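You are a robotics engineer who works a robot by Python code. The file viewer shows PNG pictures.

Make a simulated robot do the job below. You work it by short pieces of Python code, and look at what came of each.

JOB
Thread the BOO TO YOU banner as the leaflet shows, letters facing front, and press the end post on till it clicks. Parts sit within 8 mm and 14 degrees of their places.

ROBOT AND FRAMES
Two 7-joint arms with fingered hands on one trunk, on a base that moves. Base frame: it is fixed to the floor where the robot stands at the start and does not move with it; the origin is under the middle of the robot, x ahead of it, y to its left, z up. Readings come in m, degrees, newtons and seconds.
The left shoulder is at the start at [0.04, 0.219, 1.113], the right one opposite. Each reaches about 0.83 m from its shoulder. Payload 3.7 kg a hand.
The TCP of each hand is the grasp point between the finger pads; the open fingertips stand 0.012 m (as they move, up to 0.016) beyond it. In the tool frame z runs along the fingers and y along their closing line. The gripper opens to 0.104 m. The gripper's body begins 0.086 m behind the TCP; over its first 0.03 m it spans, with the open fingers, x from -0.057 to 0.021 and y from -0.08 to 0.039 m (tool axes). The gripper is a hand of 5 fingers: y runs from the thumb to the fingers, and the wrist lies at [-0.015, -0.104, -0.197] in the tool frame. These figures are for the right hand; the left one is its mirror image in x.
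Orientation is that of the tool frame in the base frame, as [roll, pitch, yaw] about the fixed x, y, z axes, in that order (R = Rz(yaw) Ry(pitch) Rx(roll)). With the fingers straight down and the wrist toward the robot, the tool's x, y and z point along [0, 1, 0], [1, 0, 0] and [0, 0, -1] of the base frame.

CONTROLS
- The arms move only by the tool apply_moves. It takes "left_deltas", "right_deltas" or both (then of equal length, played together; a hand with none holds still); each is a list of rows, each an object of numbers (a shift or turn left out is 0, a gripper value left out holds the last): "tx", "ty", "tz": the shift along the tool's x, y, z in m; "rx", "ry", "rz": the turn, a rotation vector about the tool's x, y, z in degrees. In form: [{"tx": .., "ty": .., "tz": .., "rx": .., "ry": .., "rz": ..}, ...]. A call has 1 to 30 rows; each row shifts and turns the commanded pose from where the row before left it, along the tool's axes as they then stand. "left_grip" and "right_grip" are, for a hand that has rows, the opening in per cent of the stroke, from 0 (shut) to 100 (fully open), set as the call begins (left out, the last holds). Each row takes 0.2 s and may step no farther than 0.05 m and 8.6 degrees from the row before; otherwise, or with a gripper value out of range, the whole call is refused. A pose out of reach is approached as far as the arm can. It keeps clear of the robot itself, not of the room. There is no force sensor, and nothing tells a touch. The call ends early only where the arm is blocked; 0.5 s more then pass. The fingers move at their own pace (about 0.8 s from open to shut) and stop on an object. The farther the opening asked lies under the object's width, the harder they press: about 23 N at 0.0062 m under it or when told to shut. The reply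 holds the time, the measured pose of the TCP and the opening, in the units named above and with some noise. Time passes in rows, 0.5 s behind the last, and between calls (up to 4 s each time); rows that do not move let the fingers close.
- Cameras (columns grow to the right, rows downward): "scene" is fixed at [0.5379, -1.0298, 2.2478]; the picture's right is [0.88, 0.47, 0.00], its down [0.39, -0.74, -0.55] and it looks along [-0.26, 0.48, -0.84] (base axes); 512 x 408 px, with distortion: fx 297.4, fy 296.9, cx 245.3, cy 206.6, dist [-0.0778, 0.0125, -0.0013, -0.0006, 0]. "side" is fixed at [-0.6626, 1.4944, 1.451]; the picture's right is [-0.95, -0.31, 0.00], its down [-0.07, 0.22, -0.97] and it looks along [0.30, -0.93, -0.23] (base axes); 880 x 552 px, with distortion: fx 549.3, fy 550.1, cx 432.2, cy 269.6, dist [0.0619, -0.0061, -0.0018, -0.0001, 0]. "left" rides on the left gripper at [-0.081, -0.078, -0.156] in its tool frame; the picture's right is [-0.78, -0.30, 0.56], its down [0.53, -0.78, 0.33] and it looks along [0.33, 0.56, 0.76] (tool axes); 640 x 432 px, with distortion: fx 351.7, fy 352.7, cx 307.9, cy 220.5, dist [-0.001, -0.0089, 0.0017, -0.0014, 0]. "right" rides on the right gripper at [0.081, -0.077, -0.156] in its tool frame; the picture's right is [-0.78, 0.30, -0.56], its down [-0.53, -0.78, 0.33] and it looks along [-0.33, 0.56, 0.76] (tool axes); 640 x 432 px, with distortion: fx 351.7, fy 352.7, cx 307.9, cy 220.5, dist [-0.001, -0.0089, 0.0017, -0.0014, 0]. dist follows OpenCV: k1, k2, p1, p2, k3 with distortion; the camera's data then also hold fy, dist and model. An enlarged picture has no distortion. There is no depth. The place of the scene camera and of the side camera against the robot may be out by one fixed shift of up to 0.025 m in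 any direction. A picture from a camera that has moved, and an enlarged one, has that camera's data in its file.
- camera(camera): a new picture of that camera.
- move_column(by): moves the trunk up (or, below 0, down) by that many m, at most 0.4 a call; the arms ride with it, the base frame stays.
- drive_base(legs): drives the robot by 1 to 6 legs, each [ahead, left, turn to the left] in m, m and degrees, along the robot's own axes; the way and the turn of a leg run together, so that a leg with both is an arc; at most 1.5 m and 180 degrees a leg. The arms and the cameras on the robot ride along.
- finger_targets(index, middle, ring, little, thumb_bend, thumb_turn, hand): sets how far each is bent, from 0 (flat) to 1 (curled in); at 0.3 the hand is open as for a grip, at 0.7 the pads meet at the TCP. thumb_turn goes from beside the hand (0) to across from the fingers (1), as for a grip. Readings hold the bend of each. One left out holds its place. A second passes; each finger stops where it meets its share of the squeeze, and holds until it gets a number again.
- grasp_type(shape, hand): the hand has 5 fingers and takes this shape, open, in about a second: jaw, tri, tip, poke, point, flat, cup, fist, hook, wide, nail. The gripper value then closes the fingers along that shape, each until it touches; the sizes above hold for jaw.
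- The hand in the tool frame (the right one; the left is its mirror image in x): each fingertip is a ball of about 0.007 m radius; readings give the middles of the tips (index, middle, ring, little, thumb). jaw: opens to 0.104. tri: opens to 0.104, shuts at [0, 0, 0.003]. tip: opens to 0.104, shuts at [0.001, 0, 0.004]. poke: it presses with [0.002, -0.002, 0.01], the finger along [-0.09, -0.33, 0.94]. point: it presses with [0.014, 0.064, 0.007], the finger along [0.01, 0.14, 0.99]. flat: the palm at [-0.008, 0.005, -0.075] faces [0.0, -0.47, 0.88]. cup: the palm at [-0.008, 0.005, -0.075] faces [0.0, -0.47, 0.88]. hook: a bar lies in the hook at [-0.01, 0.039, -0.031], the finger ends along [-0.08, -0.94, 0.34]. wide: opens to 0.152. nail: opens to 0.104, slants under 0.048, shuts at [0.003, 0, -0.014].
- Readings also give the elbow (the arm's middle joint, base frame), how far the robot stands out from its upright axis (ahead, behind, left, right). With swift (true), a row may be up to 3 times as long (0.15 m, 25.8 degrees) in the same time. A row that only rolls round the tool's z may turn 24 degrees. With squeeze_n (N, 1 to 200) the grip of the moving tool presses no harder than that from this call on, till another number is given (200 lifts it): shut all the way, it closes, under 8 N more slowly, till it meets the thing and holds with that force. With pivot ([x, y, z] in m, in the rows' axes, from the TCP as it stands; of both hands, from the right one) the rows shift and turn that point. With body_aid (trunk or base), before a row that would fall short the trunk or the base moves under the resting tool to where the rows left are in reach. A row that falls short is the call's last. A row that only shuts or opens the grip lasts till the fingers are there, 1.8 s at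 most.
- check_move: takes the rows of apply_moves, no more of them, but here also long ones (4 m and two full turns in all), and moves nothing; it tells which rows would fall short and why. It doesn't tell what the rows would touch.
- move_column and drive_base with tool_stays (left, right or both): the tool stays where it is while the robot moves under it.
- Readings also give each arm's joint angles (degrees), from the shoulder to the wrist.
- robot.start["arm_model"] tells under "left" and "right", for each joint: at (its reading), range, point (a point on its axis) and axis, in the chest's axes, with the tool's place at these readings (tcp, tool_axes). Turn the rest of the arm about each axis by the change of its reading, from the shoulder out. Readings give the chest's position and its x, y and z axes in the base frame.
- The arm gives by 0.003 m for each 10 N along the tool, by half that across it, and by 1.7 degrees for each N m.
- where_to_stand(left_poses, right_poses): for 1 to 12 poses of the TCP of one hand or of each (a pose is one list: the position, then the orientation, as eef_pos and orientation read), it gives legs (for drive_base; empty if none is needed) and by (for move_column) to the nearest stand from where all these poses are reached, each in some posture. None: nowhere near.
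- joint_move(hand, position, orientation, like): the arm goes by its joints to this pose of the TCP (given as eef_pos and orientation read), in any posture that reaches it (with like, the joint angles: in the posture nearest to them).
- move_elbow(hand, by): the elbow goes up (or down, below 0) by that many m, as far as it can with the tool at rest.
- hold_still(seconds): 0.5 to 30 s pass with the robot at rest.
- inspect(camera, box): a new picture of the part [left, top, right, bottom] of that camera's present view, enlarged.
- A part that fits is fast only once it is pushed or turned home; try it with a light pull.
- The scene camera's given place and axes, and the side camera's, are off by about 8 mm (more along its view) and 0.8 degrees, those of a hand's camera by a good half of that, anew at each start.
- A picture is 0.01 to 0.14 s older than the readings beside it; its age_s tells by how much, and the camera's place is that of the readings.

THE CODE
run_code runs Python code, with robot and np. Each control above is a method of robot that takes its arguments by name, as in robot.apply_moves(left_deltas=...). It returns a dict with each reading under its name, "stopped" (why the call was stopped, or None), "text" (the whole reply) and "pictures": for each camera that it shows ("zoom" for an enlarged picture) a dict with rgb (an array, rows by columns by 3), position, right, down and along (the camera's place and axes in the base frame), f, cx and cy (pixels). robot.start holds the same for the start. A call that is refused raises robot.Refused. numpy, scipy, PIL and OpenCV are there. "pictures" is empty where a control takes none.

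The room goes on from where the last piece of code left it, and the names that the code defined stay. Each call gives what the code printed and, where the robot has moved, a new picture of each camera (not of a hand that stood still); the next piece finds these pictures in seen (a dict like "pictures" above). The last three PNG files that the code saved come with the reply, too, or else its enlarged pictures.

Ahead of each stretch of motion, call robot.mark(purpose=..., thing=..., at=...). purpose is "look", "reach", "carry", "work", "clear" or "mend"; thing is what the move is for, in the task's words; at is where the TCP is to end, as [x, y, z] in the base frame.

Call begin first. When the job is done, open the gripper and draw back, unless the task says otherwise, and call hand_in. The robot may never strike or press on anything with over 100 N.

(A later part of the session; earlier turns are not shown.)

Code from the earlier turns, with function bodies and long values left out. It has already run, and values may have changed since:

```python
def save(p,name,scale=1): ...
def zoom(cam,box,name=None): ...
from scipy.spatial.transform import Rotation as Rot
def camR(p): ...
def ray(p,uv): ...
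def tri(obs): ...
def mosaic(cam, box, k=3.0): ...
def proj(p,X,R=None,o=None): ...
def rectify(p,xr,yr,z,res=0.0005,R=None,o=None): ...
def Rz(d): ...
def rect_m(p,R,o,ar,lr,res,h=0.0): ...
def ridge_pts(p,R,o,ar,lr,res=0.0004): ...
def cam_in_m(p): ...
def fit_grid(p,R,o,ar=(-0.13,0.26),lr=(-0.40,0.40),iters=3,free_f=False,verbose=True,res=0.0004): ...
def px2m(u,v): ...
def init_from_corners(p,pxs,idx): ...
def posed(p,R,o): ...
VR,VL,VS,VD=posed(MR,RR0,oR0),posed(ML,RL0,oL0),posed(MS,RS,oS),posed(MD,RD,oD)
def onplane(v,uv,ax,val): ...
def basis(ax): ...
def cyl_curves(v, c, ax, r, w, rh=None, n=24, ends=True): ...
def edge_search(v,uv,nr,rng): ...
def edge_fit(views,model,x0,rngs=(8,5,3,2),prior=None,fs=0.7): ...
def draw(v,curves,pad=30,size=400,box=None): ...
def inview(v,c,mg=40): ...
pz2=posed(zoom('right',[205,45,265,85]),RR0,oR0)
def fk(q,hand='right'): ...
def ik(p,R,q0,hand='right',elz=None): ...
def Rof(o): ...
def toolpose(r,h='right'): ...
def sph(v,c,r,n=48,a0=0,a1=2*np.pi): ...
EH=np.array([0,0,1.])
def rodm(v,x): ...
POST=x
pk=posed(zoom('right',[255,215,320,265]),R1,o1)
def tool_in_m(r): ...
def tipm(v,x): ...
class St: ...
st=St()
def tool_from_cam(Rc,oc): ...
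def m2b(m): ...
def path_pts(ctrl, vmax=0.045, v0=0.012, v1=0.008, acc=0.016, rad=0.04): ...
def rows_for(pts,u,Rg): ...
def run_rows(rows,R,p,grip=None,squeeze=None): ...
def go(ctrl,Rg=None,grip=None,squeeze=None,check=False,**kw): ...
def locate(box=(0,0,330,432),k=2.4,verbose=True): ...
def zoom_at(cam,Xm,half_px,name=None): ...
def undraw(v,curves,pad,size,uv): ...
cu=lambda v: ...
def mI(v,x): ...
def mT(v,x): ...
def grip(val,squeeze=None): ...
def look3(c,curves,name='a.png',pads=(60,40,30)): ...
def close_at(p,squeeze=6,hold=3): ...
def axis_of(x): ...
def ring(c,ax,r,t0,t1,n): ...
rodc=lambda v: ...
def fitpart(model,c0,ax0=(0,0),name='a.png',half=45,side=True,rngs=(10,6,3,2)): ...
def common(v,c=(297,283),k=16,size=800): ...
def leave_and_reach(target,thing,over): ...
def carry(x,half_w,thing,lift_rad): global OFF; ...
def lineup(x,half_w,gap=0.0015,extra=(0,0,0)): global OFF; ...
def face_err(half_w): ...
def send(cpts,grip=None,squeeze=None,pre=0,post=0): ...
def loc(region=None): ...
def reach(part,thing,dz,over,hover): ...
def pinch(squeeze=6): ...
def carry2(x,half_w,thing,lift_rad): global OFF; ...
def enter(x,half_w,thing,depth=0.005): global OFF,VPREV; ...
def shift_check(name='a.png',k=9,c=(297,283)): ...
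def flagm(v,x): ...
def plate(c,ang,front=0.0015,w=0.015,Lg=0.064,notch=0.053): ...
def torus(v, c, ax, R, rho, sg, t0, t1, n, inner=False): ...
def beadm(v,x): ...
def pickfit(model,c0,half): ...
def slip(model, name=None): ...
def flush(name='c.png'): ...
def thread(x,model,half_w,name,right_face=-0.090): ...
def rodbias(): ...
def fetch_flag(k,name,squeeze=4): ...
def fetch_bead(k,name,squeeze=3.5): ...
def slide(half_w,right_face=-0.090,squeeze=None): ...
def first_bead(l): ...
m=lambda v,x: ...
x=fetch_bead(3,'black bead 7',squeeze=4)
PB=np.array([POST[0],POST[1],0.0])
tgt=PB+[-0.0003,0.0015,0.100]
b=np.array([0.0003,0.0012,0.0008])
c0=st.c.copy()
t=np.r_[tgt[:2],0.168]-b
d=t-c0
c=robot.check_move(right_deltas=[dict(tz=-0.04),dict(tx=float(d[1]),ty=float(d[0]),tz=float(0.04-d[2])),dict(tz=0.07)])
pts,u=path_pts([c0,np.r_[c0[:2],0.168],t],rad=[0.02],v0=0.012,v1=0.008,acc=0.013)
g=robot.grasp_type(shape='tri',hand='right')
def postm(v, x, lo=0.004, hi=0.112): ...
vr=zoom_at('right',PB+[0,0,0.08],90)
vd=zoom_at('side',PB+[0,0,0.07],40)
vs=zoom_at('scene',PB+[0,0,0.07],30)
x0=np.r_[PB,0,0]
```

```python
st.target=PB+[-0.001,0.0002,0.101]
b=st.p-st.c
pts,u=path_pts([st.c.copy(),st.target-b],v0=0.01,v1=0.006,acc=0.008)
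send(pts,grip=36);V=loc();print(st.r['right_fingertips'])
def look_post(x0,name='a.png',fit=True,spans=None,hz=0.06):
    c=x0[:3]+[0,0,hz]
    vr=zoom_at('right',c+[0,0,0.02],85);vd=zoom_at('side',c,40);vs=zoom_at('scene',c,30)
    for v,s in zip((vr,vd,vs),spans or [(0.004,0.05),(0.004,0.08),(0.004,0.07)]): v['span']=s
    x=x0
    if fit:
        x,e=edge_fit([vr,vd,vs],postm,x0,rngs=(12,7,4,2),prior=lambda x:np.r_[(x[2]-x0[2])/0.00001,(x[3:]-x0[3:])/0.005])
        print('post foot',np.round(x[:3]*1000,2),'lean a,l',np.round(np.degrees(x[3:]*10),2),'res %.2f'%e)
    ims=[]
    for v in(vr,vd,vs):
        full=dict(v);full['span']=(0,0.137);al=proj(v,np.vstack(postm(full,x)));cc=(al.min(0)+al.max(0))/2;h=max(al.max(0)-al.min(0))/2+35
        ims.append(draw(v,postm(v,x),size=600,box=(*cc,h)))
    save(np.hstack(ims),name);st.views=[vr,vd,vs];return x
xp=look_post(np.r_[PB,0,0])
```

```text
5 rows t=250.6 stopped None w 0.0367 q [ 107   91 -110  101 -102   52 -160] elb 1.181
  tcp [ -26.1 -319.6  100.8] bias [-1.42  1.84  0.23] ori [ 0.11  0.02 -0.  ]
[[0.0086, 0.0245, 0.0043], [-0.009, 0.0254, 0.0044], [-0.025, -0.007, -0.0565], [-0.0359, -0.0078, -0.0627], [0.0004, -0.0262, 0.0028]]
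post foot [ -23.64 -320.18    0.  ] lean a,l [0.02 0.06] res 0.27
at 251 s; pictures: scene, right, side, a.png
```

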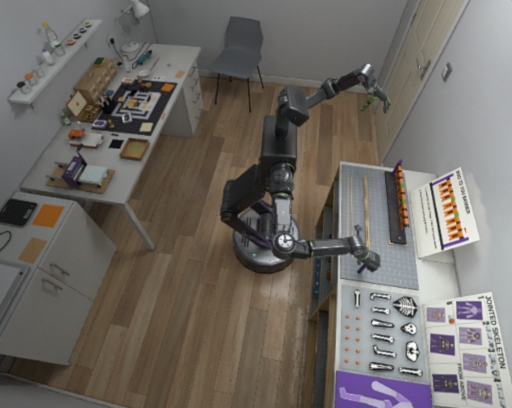

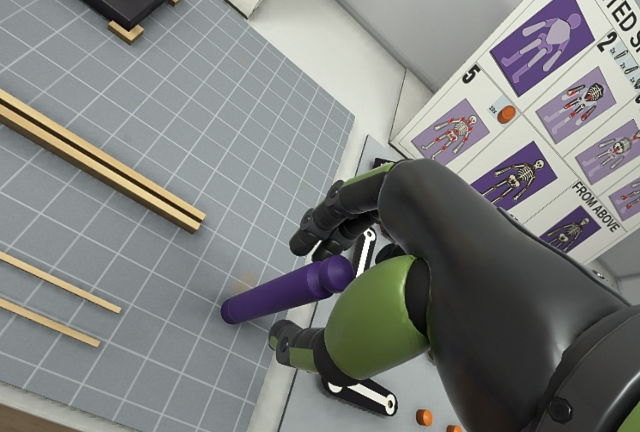

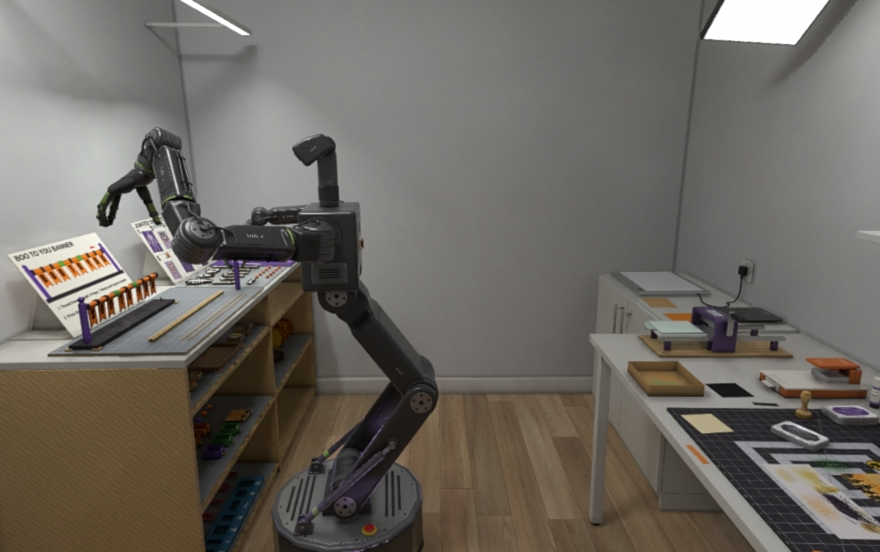

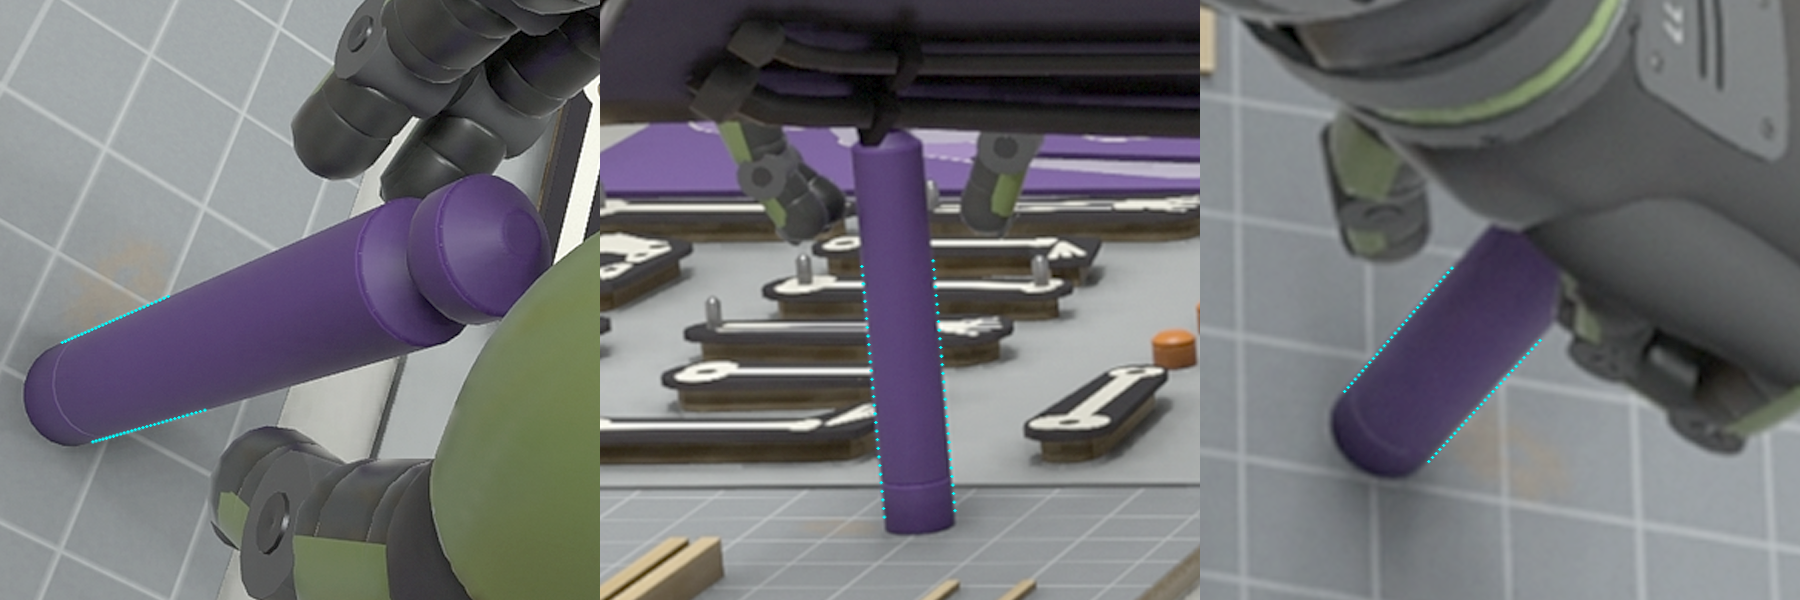

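```python
send([st.c+[0.0010,-0.0003,0]],grip=0,squeeze=7,post=4);V=loc();print(st.r['right_fingertips'])
xp=look_post(xp)
```

```text
5 rows t=252.1 stopped None w 0.0128 q [ 107   91 -110  101 -102   52 -160] elb 1.1795
  tcp [ -25.1 -319.5  100.8] bias [-1.39  2.23  0.25] ori [ 0.09 -0.03 -0.01]
[[0.0088, 0.0128, 0.0042], [-0.0086, 0.0134, 0.0039], [-0.0247, -0.0068, -0.0589], [-0.0361, -0.0077, -0.0644], [0.0011, -0.0158, 0.003]]
post foot [ -24.39 -319.41    0.  ] lean a,l [ 0.33 -0.55] res 0.31
at 253 s; pictures: scene, right, side, a.png
```

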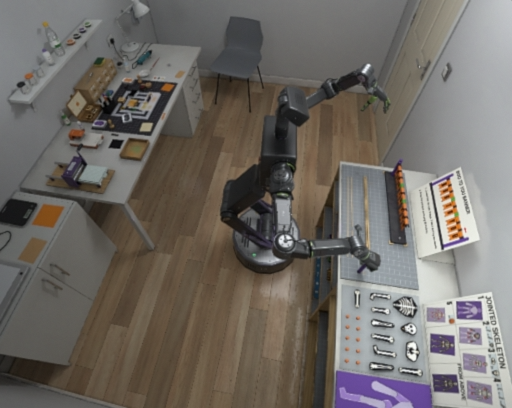

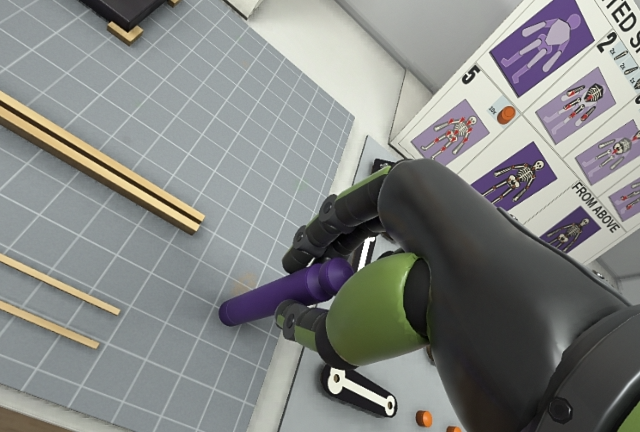

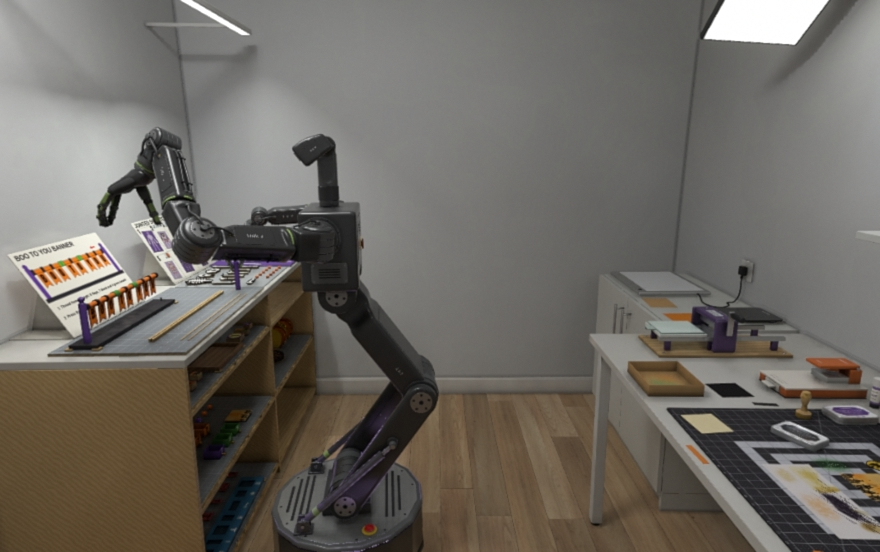

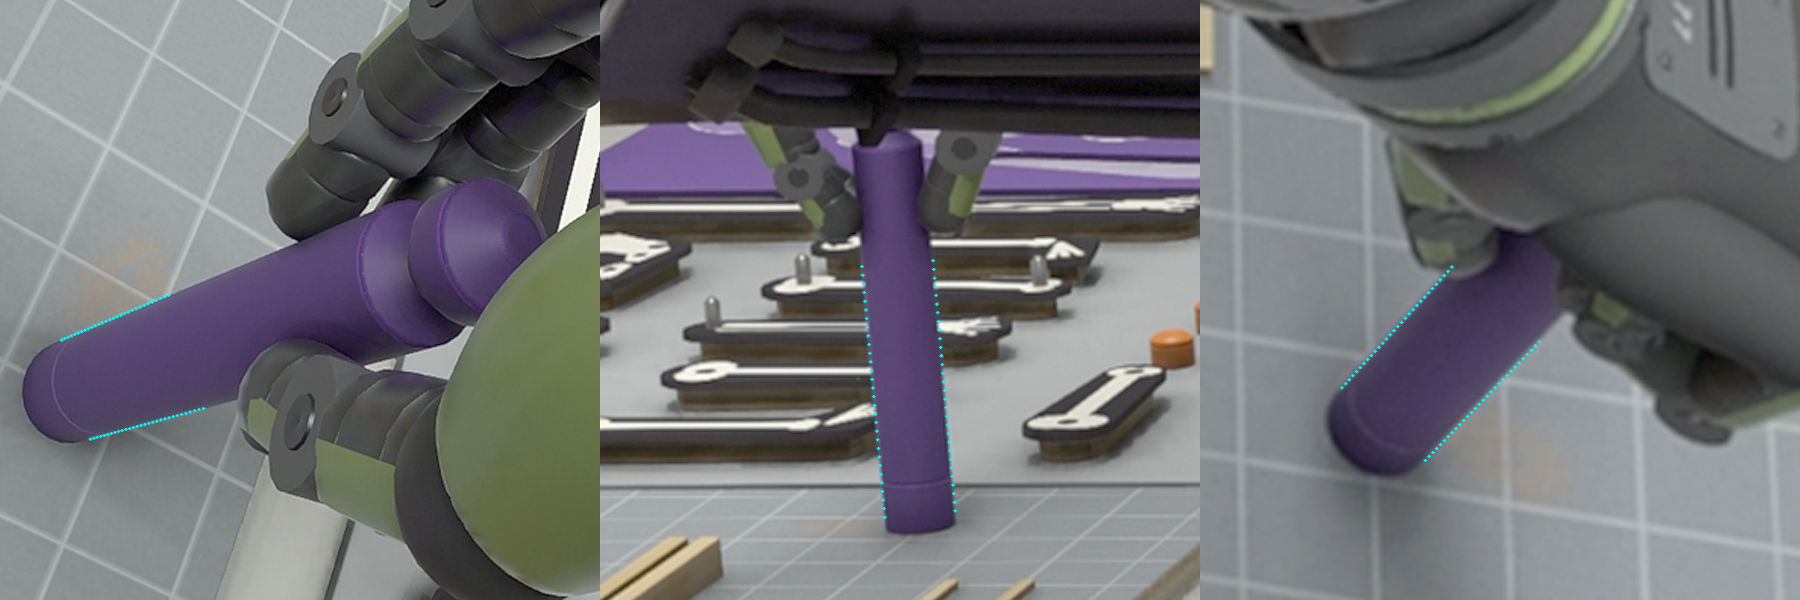

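```python
PEG=np.array([0.1811,-0.1116,0.030]);BOARD=0.016
FOFF=xp[:3]-st.p
goal=np.array([PEG[0],PEG[1]-0.006,0.037])-FOFF
robot.mark(purpose='carry',thing='end post to its peg',at=m2b(goal))
t=goal-rodbias();c0=st.c.copy()
pts,u=path_pts([c0,np.r_[c0[:2],t[2]+0.004],[t[0],t[1]-0.035,t[2]+0.002],t],rad=[0.03,0.03],v0=0.005,v1=0.005,acc=0.007,vmax=0.036)
send(pts,squeeze=18,pre=2);V=loc('rod');print(st.r['right_fingertips'])
xp=look_post(np.r_[st.p+FOFF,xp[3:]],fit=False)
```

```text
16 rows t=257.7 stopped None w 0.0114 q [ 103   41 -110   65  -97   52 -145] elb 1.2334
  tcp [ 180.3 -116.4  137.6] bias [0.08 1.54 0.23] ori [ 0.08  0.08 -0.01]
[[0.0085, 0.0113, 0.0029], [-0.0086, 0.0134, 0.0039], [-0.0244, -0.0044, -0.0665], [-0.037, -0.0067, -0.0715], [0.0012, -0.0136, 0.0027]]
at 258 s; pictures: scene, right, side, a.png
```

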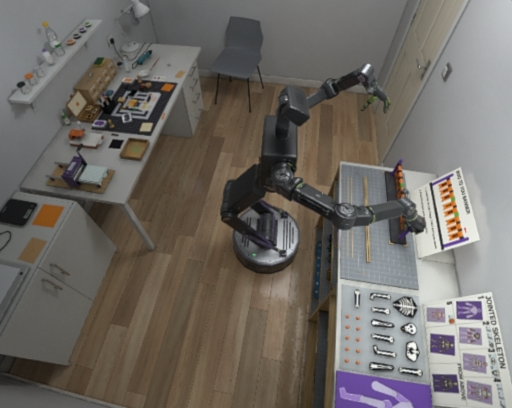

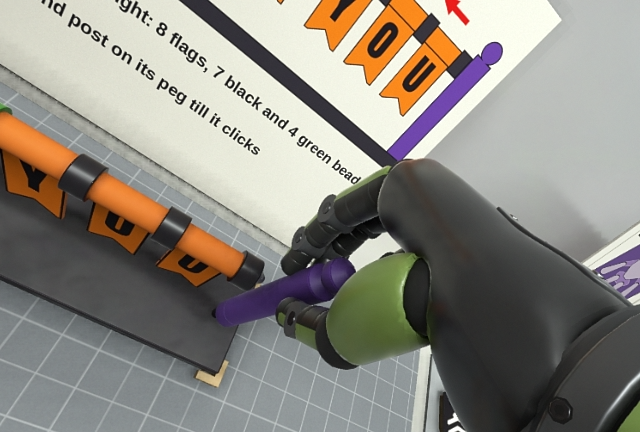

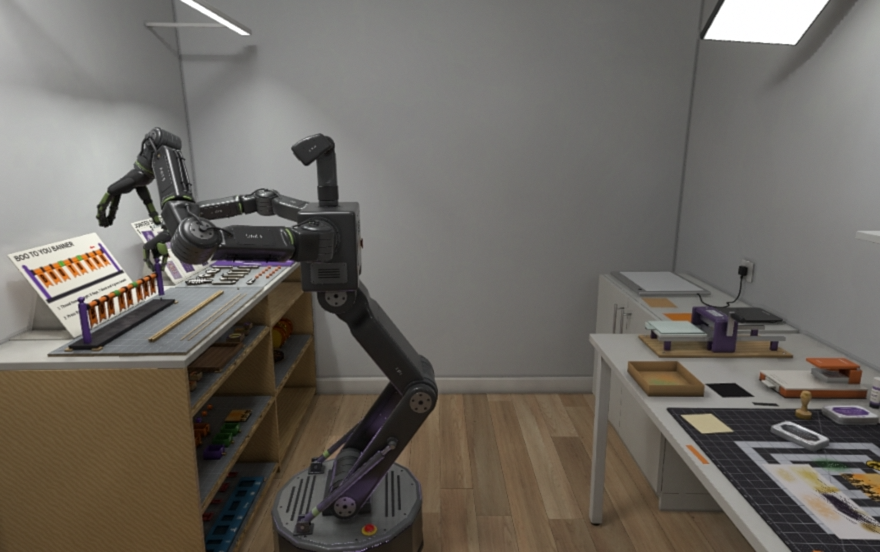

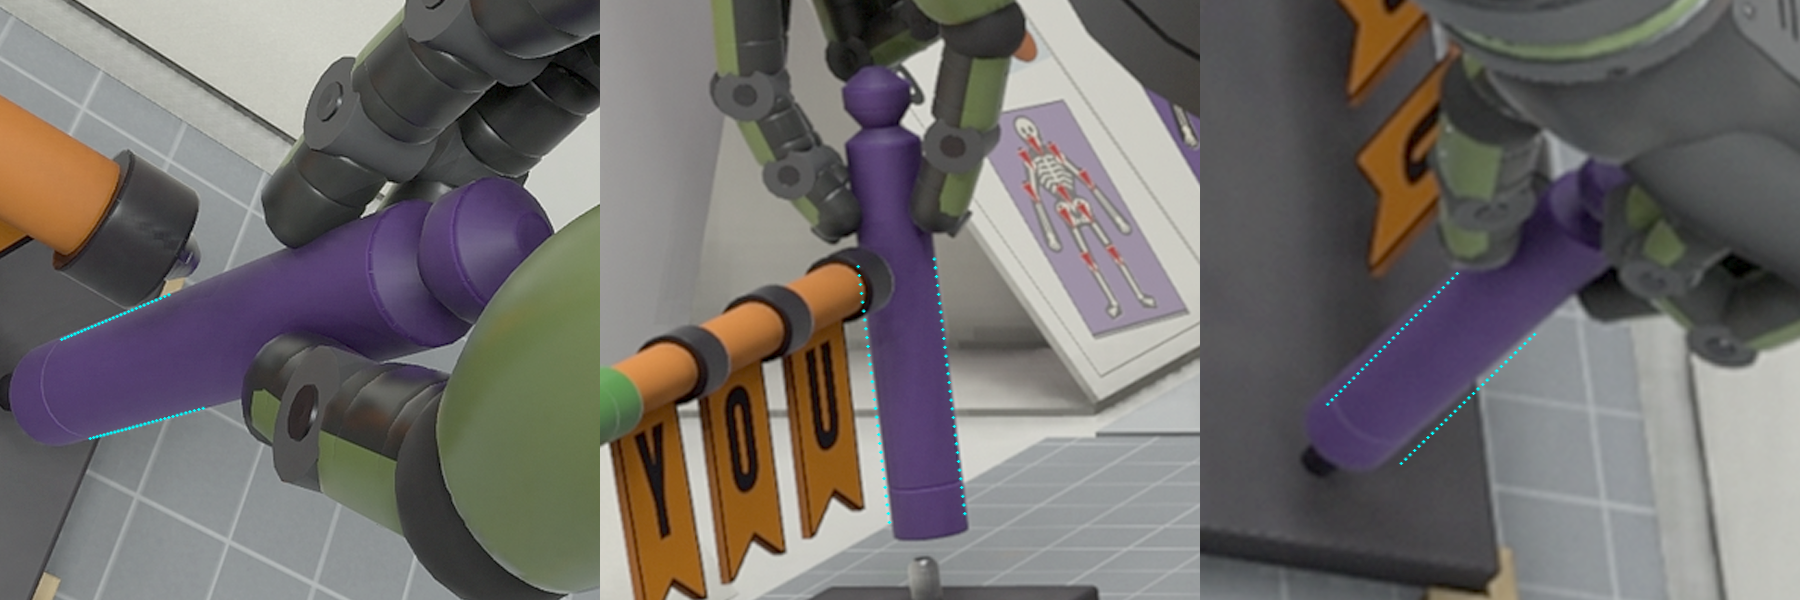

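```python
def pax(x):
    ax=np.array([x[3]*10,x[4]*10,1]);return ax/np.linalg.norm(ax)
def postm(v,x):
    ax=pax(x);r={'right':0.00997,'side':0.0098,'scene':0.0098}[v['cam']];out=[]
    for lo,hi,sides in v['spans']:
        s=cyl_curves(v,x[:3]+ax*(lo+hi)/2,ax,r,(hi-lo)/0.84,ends=False,n=int(40*(hi-lo)/0.03)//2*2+8);out+=[s[i] for i in sides]
    if v.get('foot',True): out.append(cyl_curves(v,x[:3]+ax*0.02,ax,r,0.04,n=20)[2][3:-3])
    return out
SP={'right':[(0.004,0.04,(0,1)),(0.10,0.114,(0,))],'side':[(0.003,0.06,(0,1)),(0.106,0.115,(0,))],'scene':[(0.003,0.05,(0,1))]}
def look_post(x0,name='a.png',sp=SP,rngs=(20,12,7,4,2),foot=(True,True,True)):
    c=x0[:3]+[0,0,0.06]
    vs=[zoom_at('right',c+[0,0,0.02],85),zoom_at('side',c,45),zoom_at('scene',c,32)]
    for v,f in zip(vs,foot): v['spans']=sp[v['cam']];v['foot']=f
    x,e=edge_fit(vs,postm,x0,rngs=rngs,prior=lambda x:np.r_[(x[:3]-x0[:3])/0.005,(x[3:]-x0[3:])/0.005])
    print('post foot',np.round(x[:3]*1000,2),'off peg',np.round((x[:2]-PEG[:2])*1000,2),'lean a,l',np.round(np.degrees(x[3:]*10),2),'res %.2f'%e,'foot-tcp',np.round((x[:3]-st.p)*1000,1))
    save(np.hstack([draw(v,postm(v,x),pad=45,size=620) for v in vs]),name);st.views=vs;return x
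x0=xp.copy();x0[:3]+=[-0.002,0.003,0];x0[3:]+=[0.002,-0.004]
xp=look_post(x0,rngs=(10,7,4,2))
# the peg in the same side and scene pictures
vd=st.views[1];pegm=lambda v,x:cyl_curves(v,np.r_[x[:2],0.0225],EH,x[2],0.008,ends=False)
old_s=VS;xg,e=edge_fit([vd,pz2|{'cam':'right'},pk|{'cam':'right'}],pegm,np.r_[PEG[:2],0.0039],rngs=(3,2,2));print('peg',xg*1000,e)
save(np.hstack([draw(v,pegm(v,xg),pad=25,size=400) for v in(vd,pz2,pk,VS)]),'b.png')
```

```text
post foot [ 179.2  -113.99   36.94] off peg [-1.9  -2.39] lean a,l [ 1.17 -2.  ] res 0.25 foot-tcp [  -1.1    2.4 -100.7]
peg [ 181.2691 -111.6034    3.9033] 0.2963238486821011
at 258 s; pictures: a.png, b.png
```

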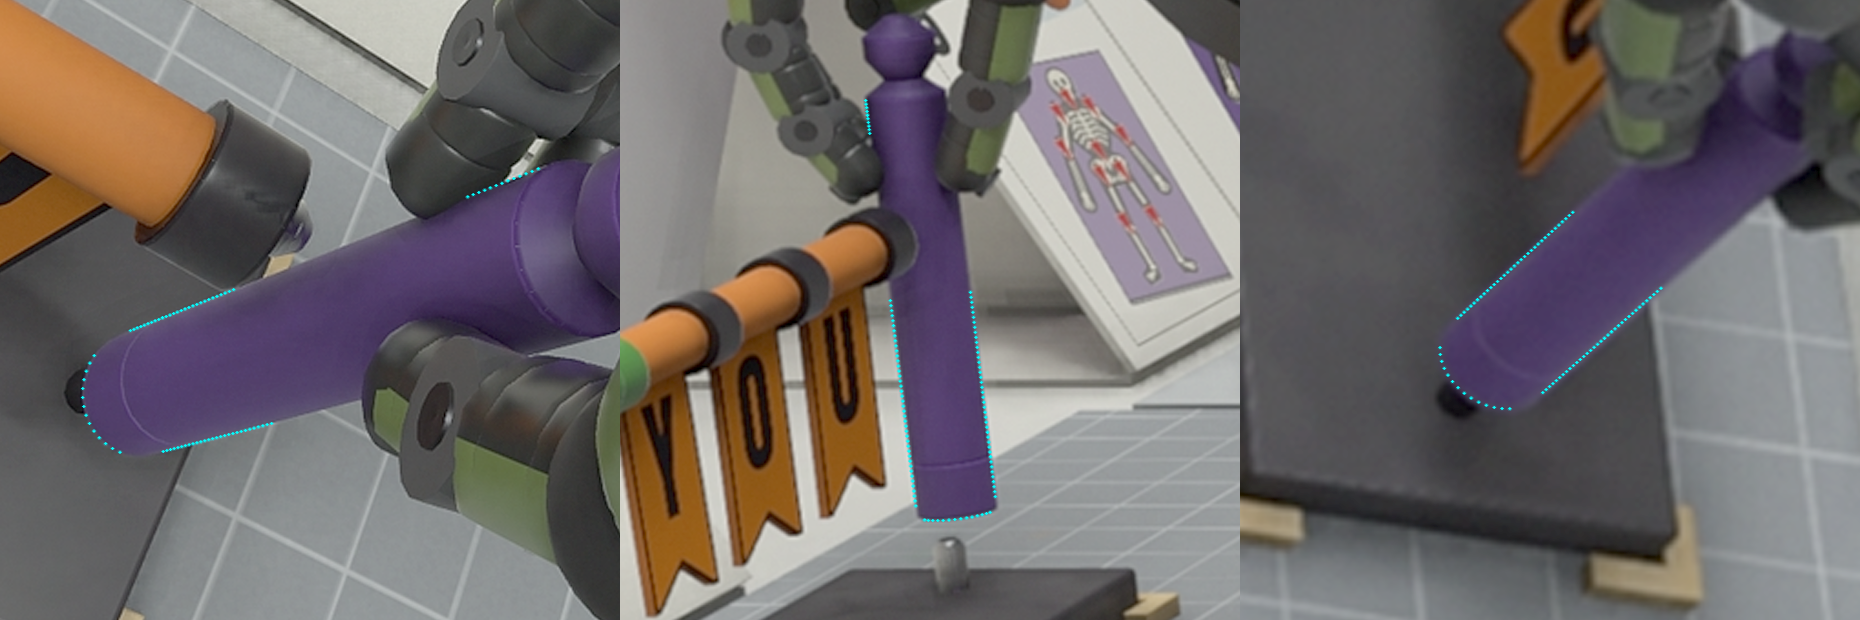

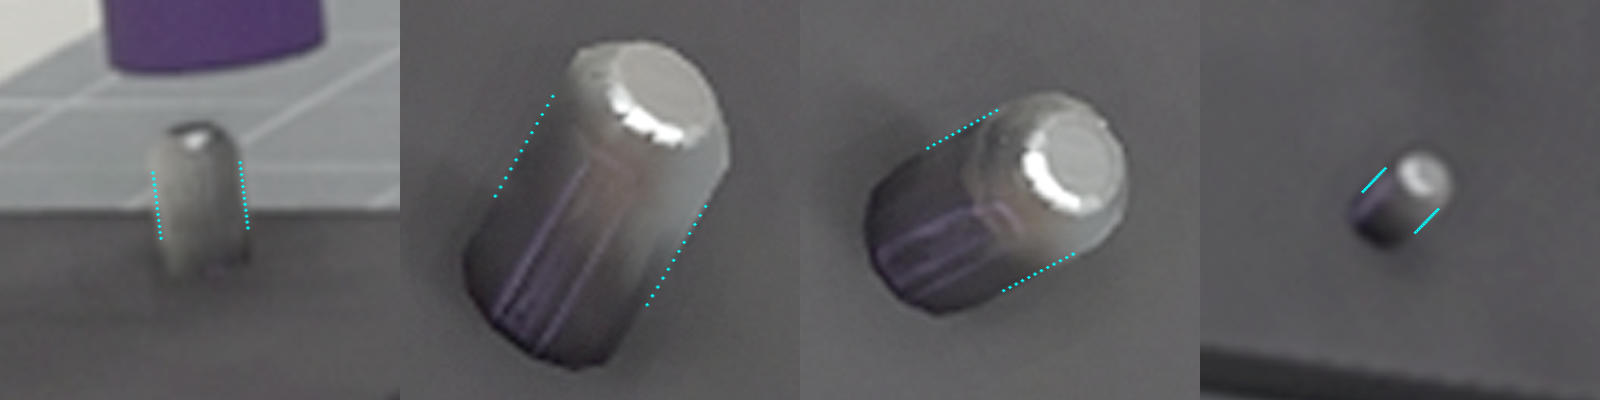

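```python
PEG=np.array([0.18125,-0.1116,0.030])
def rel(dps,Rc=None,us=None,grip=None,squeeze=None,pre=0,post=0):
    # shifts (mat axes, from the present commanded place) with an optional turn Rc (mat axes)
    p0=st.p.copy();rows,R,p=rows_for([p0+np.array(d) for d in dps],us or list(np.linspace(1/len(dps),1,len(dps))),None if Rc is None else Rc@st.R)
    rows=[dict(tx=0.0)]*pre+rows+[dict(tx=0.0)]*post;kw={}
    if grip is not None: kw['right_grip']=grip
    if squeeze is not None: kw['squeeze_n']=squeeze
    r=robot.apply_moves(right_deltas=rows,**kw);st.r=r;st.c=st.c+p-p0;st.R,st.p=R,p
    print('%d rows t=%.1f'%(len(rows),r['time_s']),'stopped',r['stopped'],'w',r['right_width'])
    if r['stopped']: print(r['text'][:500]);st.R,st.p=tool_in_m(r)
    return r
robot.mark(purpose='work',thing='set the end post on its peg',at=m2b(np.r_[PEG[:2],BOARD]-(xp[:3]-st.p)))
Rc=Rot.align_vectors([EH],[pax(xp)])[0].as_matrix()
FOFF=Rc@(xp[:3]-st.p)
d=np.r_[PEG[:2],0.0325]-FOFF-st.p+0.45*((st.p-st.c)-rodbias());print(d*1000)
rel([d*[0.5,0.4,0.2],d*[0.9,0.8,0.6],d],Rc,[0.45,0.85,1]);V=loc('rod')
xp=look_post(np.r_[st.p+FOFF,0,0],rngs=(10,7,4,2))
```

```text
[-0.0918  6.3716 -4.4233]
3 rows t=258.6 stopped None w 0.0114
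  tcp [ 180.3 -111.3  134.3] bias [0.16 0.29 1.33] ori [-1.86 -1.03 -0.05]
post foot [ 181.09 -112.14   33.64] off peg [-0.16 -0.54] lean a,l [-0.04  0.  ] res 0.21 foot-tcp [   0.8   -0.8 -100.7]
at 259 s; pictures: scene, right, side, a.png
```

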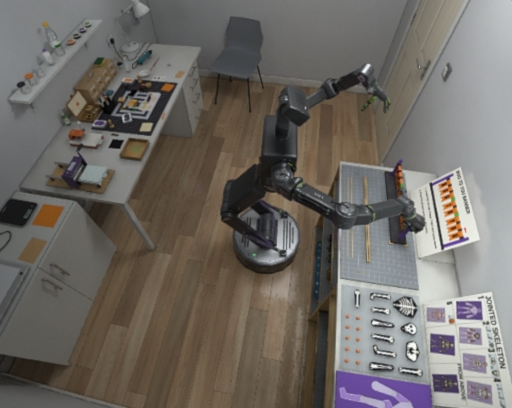

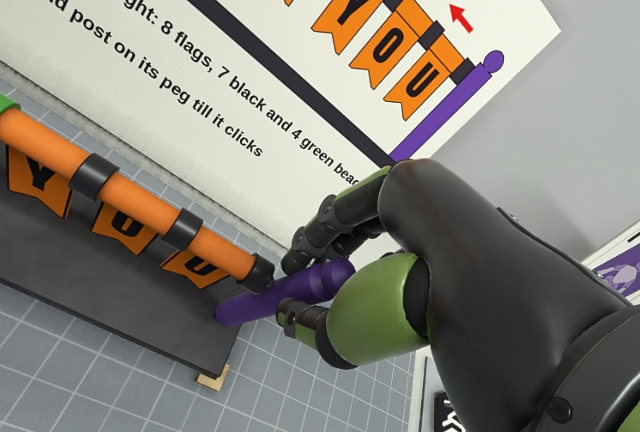

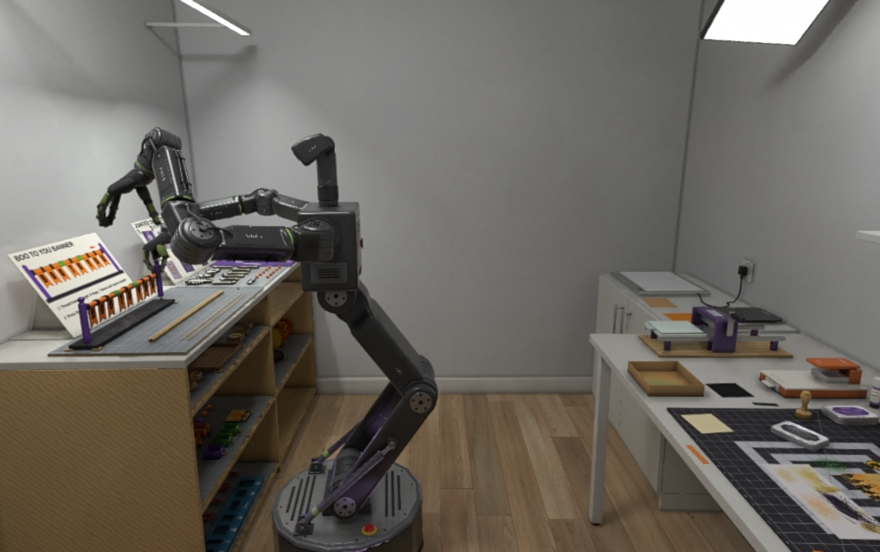

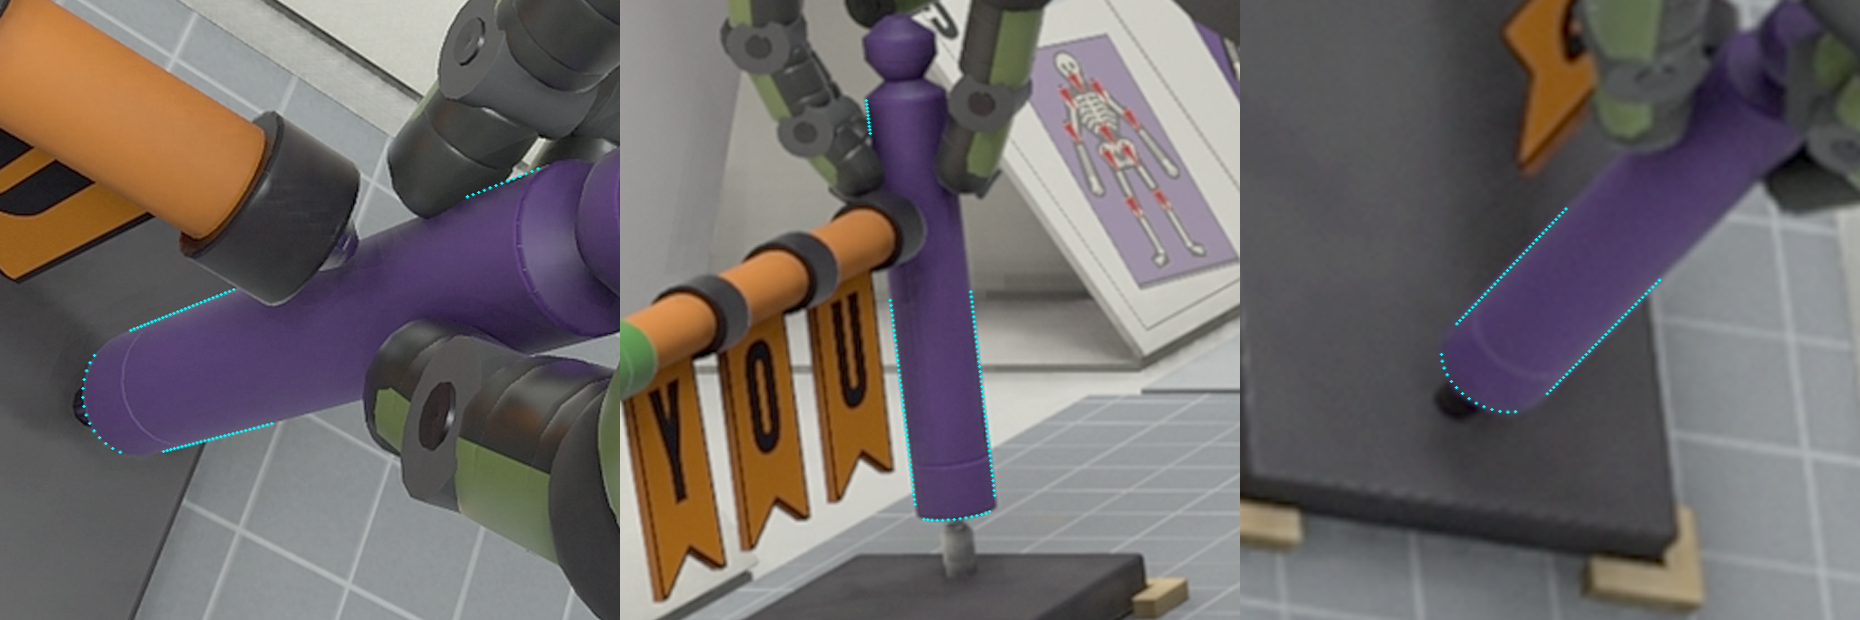

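```python
FOFF=xp[:3]-st.p
e2=[0.00015,0.0004]
rel([e2+[-0.002],e2+[-0.0045],e2+[-0.0072],e2+[-0.0098]]);V=loc()
xp=look_post(np.r_[st.p+FOFF,0,0],rngs=(10,7,4,2))
```

```text
4 rows t=259.7 stopped None w 0.0114
  tcp [ 180.3 -109.6  124.1] bias [0.01 1.6  0.89] ori [-1.81 -1.07 -0.08]
post foot [ 181.23 -111.05   23.32] off peg [-0.02  0.55] lean a,l [0.2  0.07] res 0.24 foot-tcp [   1.    -1.4 -100.8]
at 260 s; pictures: scene, right, side, a.png
```

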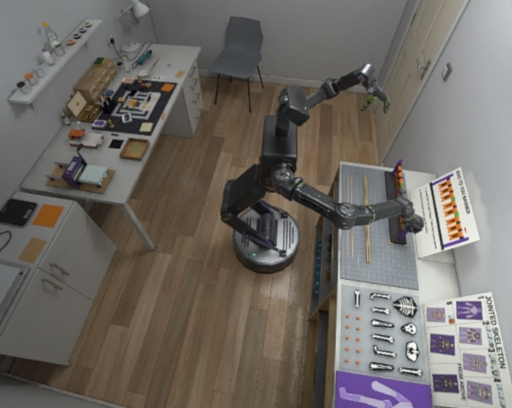

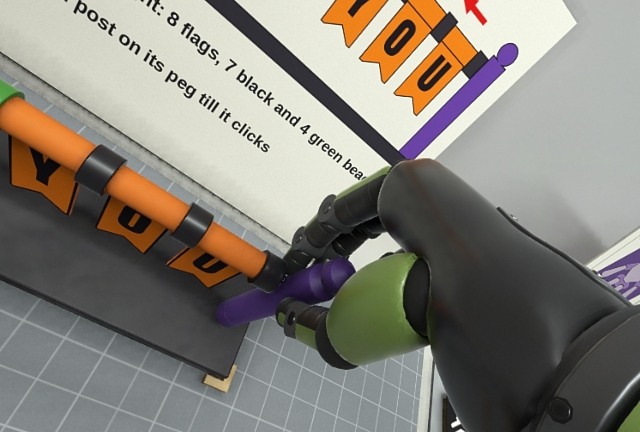

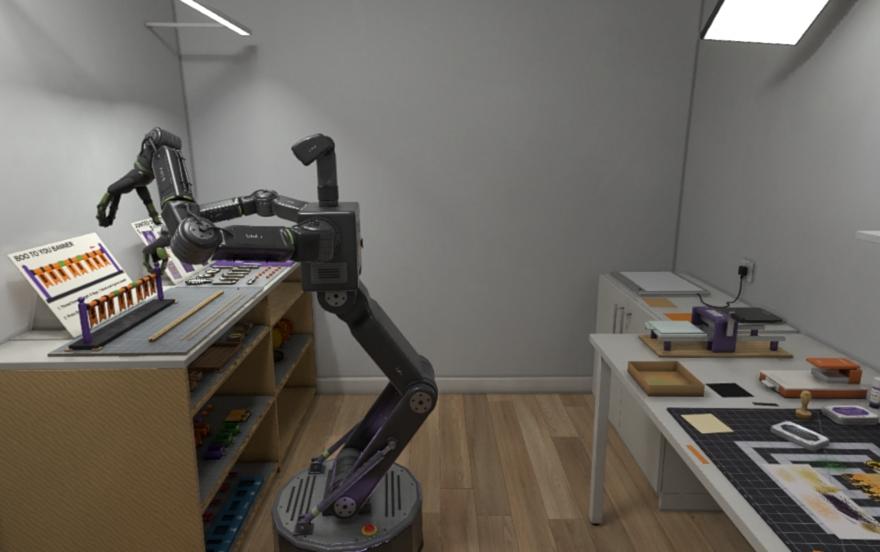

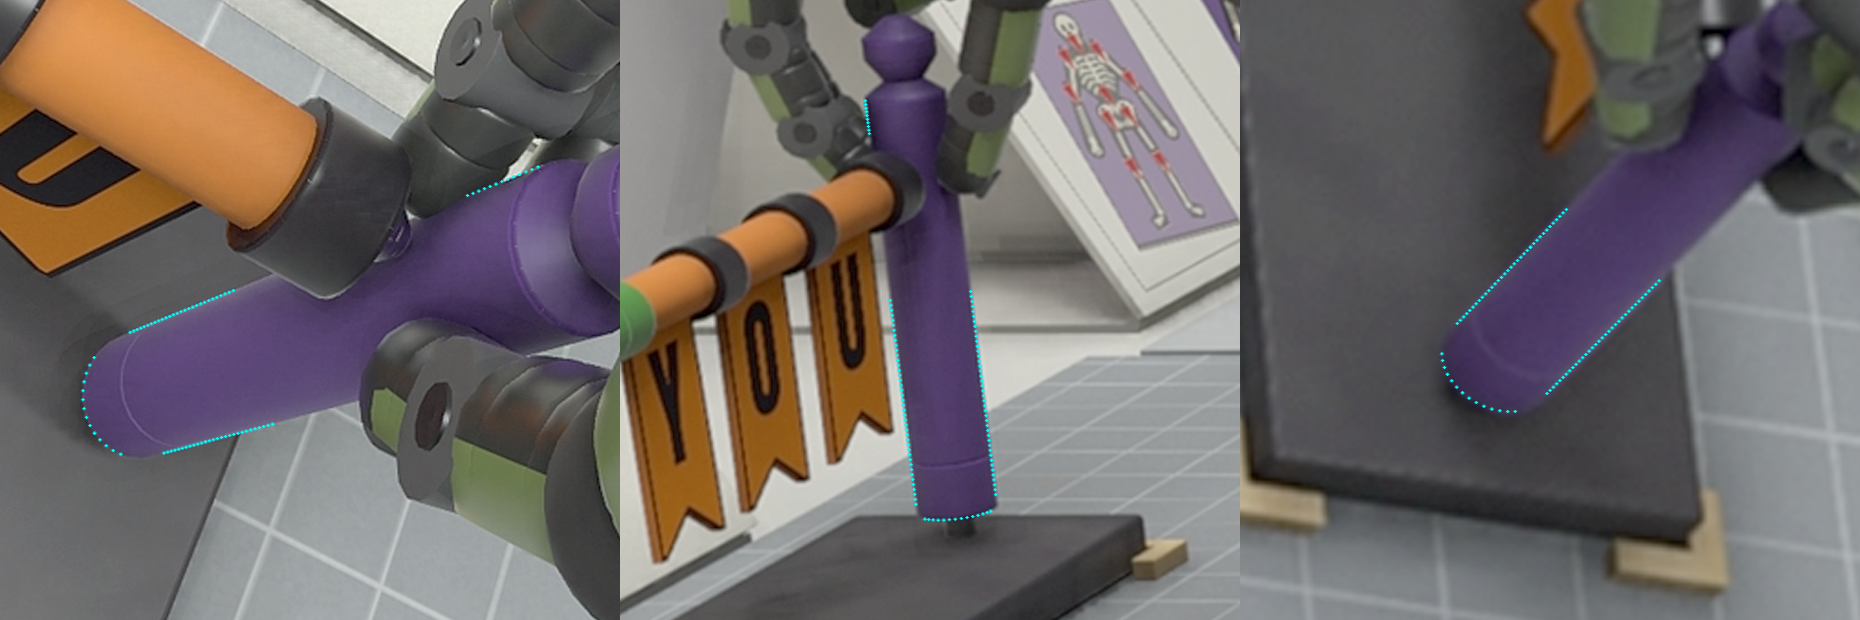

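```python
robot.mark(purpose='work',thing='press the end post home',at=m2b(np.r_[PEG[:2],BOARD]-FOFF))
e2=[0.0,-0.0007];h0=st.p[2]
rel([e2+[-z] for z in(0.0022,0.0044,0.0064,0.0082,0.0098,0.011)]);hw=st.p[2];V=loc();print('arm give %.1f mm'%((st.p[2]-hw)*1000))
x0=np.r_[PEG[:2],max(0.017,st.p[2]+FOFF[2]),0,0]
xp=look_post(x0,rngs=(10,7,4,2))
def foot_view(name='b.png'):
    c=np.r_[PEG[:2],0.02];vd=zoom_at('side',c,30);vr=zoom_at('right',c,36);vs=zoom_at('scene',c,25);vs['cam']='scene'
    rg=lambda v:[cyl_curves(v,np.r_[PEG[:2],BOARD+0.01],EH,0.00995,0.02,n=14)[2]]
    save(np.hstack([draw(v,rg(v),size=500,box=(*proj(v,c),v['f']*0.025/np.linalg.norm(c-v['position']))) for v in(vr,vd,vs)]),name)
foot_view()
```

```text
6 rows t=261.1 stopped None w 0.012
  tcp [ 180.1 -110.   116. ] bias [-0.16  1.95  3.79] ori [-1.77 -1.28 -0.11]
arm give 2.9 mm
post foot [ 181.34 -111.57   15.75] off peg [0.09 0.03] lean a,l [-0.05  0.03] res 0.18 foot-tcp [   1.3   -1.6 -100.2]
at 261 s; pictures: scene, right, side, a.png, b.png
```

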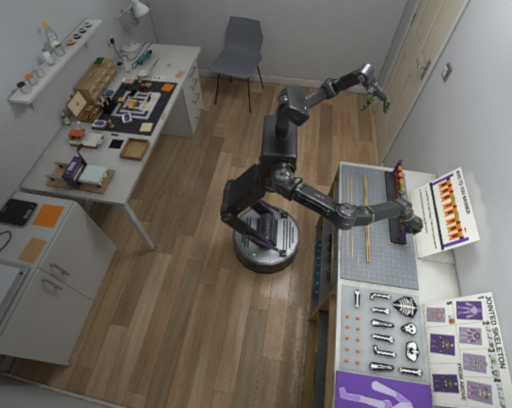

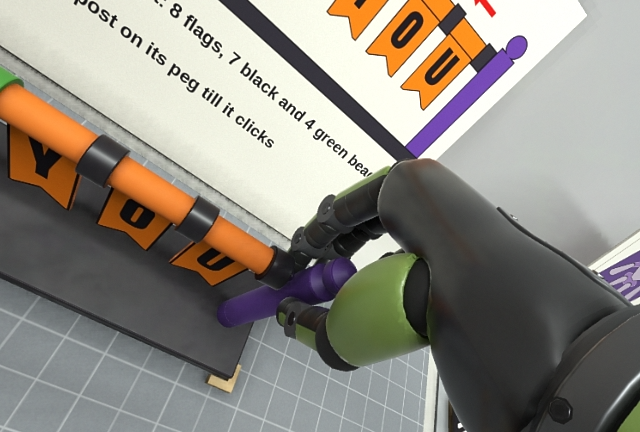

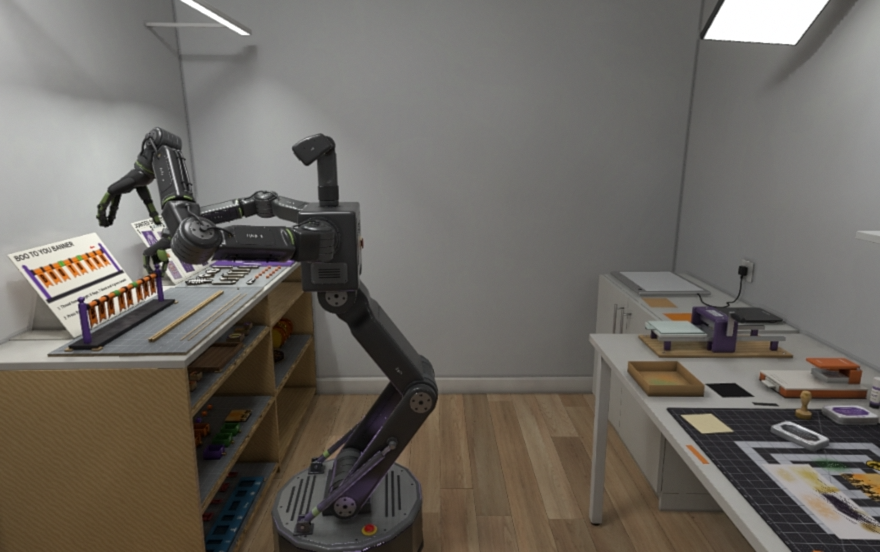

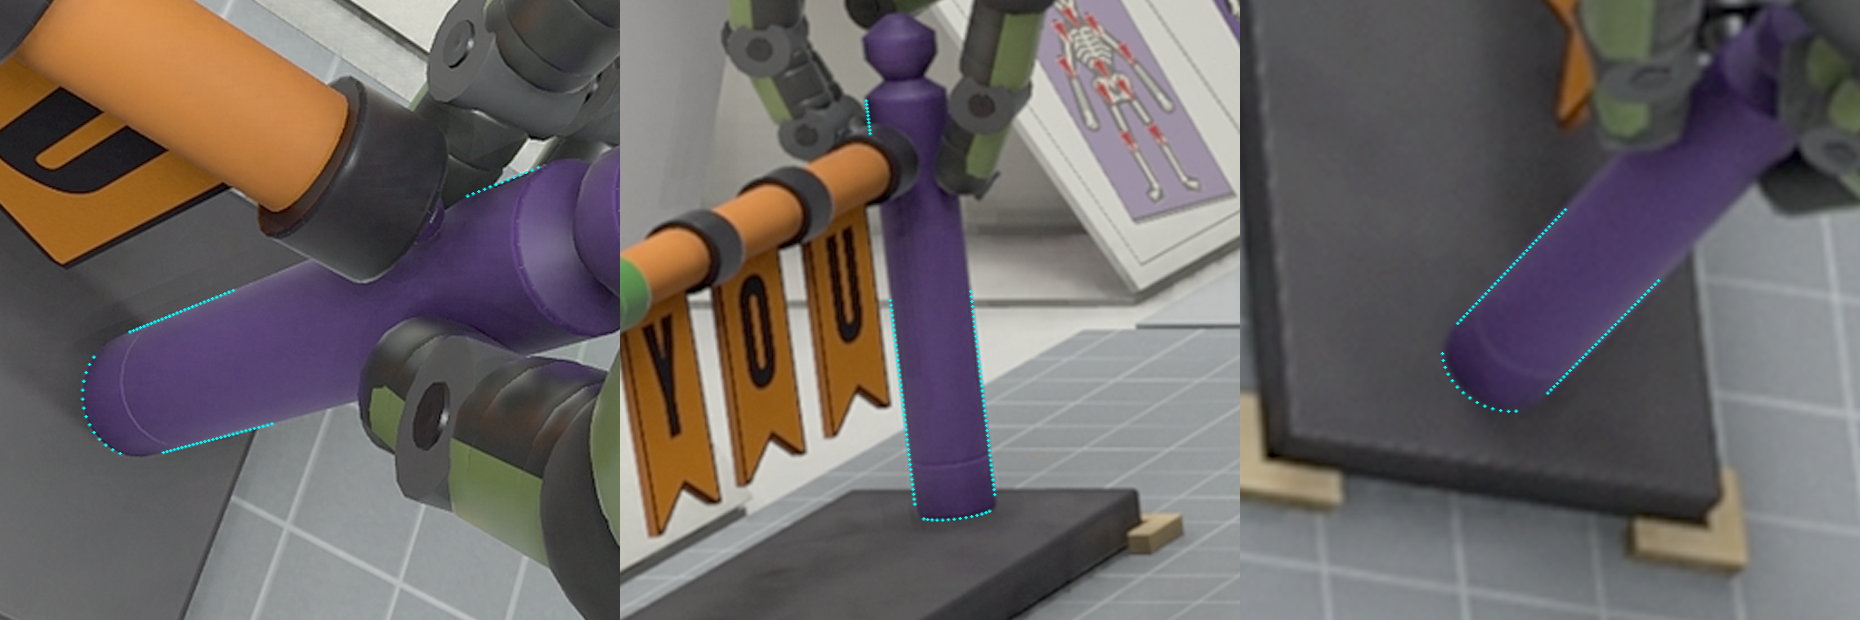

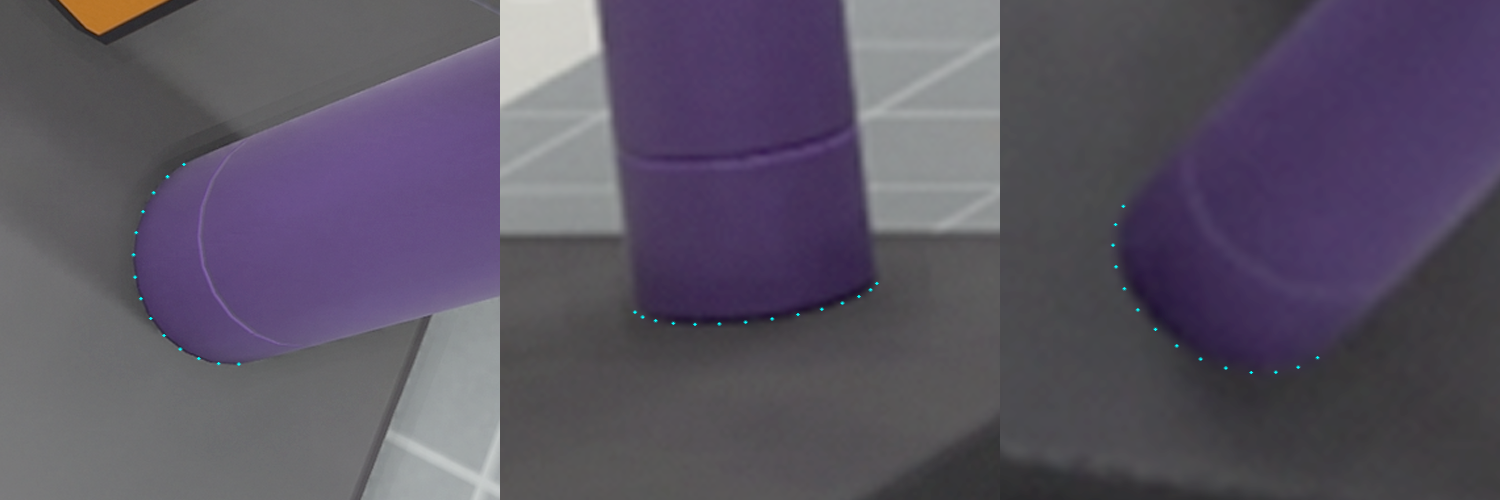

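```python
robot.mark(purpose='work',thing='light pull on the end post',at=m2b(st.p+[0,0,0.002]))
pz0=st.p[2]
rel([[0,-0.0005,z] for z in(0.0022,0.0042,0.0058)],post=1);V=loc();print('tcp rose %.1f mm of 5.8 asked'%((st.p[2]-pz0)*1000))
xp=look_post(np.r_[PEG[:2],0.0165,0,0],rngs=(10,7,4,2));foot_view()
```

```text
4 rows t=262.1 stopped None w 0.0115
  tcp [ 180.2 -110.1  116.6] bias [ 0.    2.26 -1.35] ori [-1.86 -0.95 -0.08]
tcp rose 0.7 mm of 5.8 asked
post foot [ 181.36 -111.56   15.74] off peg [0.11 0.04] lean a,l [-0.07 -0.01] res 0.19 foot-tcp [   1.1   -1.4 -100.9]
at 262 s; pictures: scene, side, a.png, b.png
```

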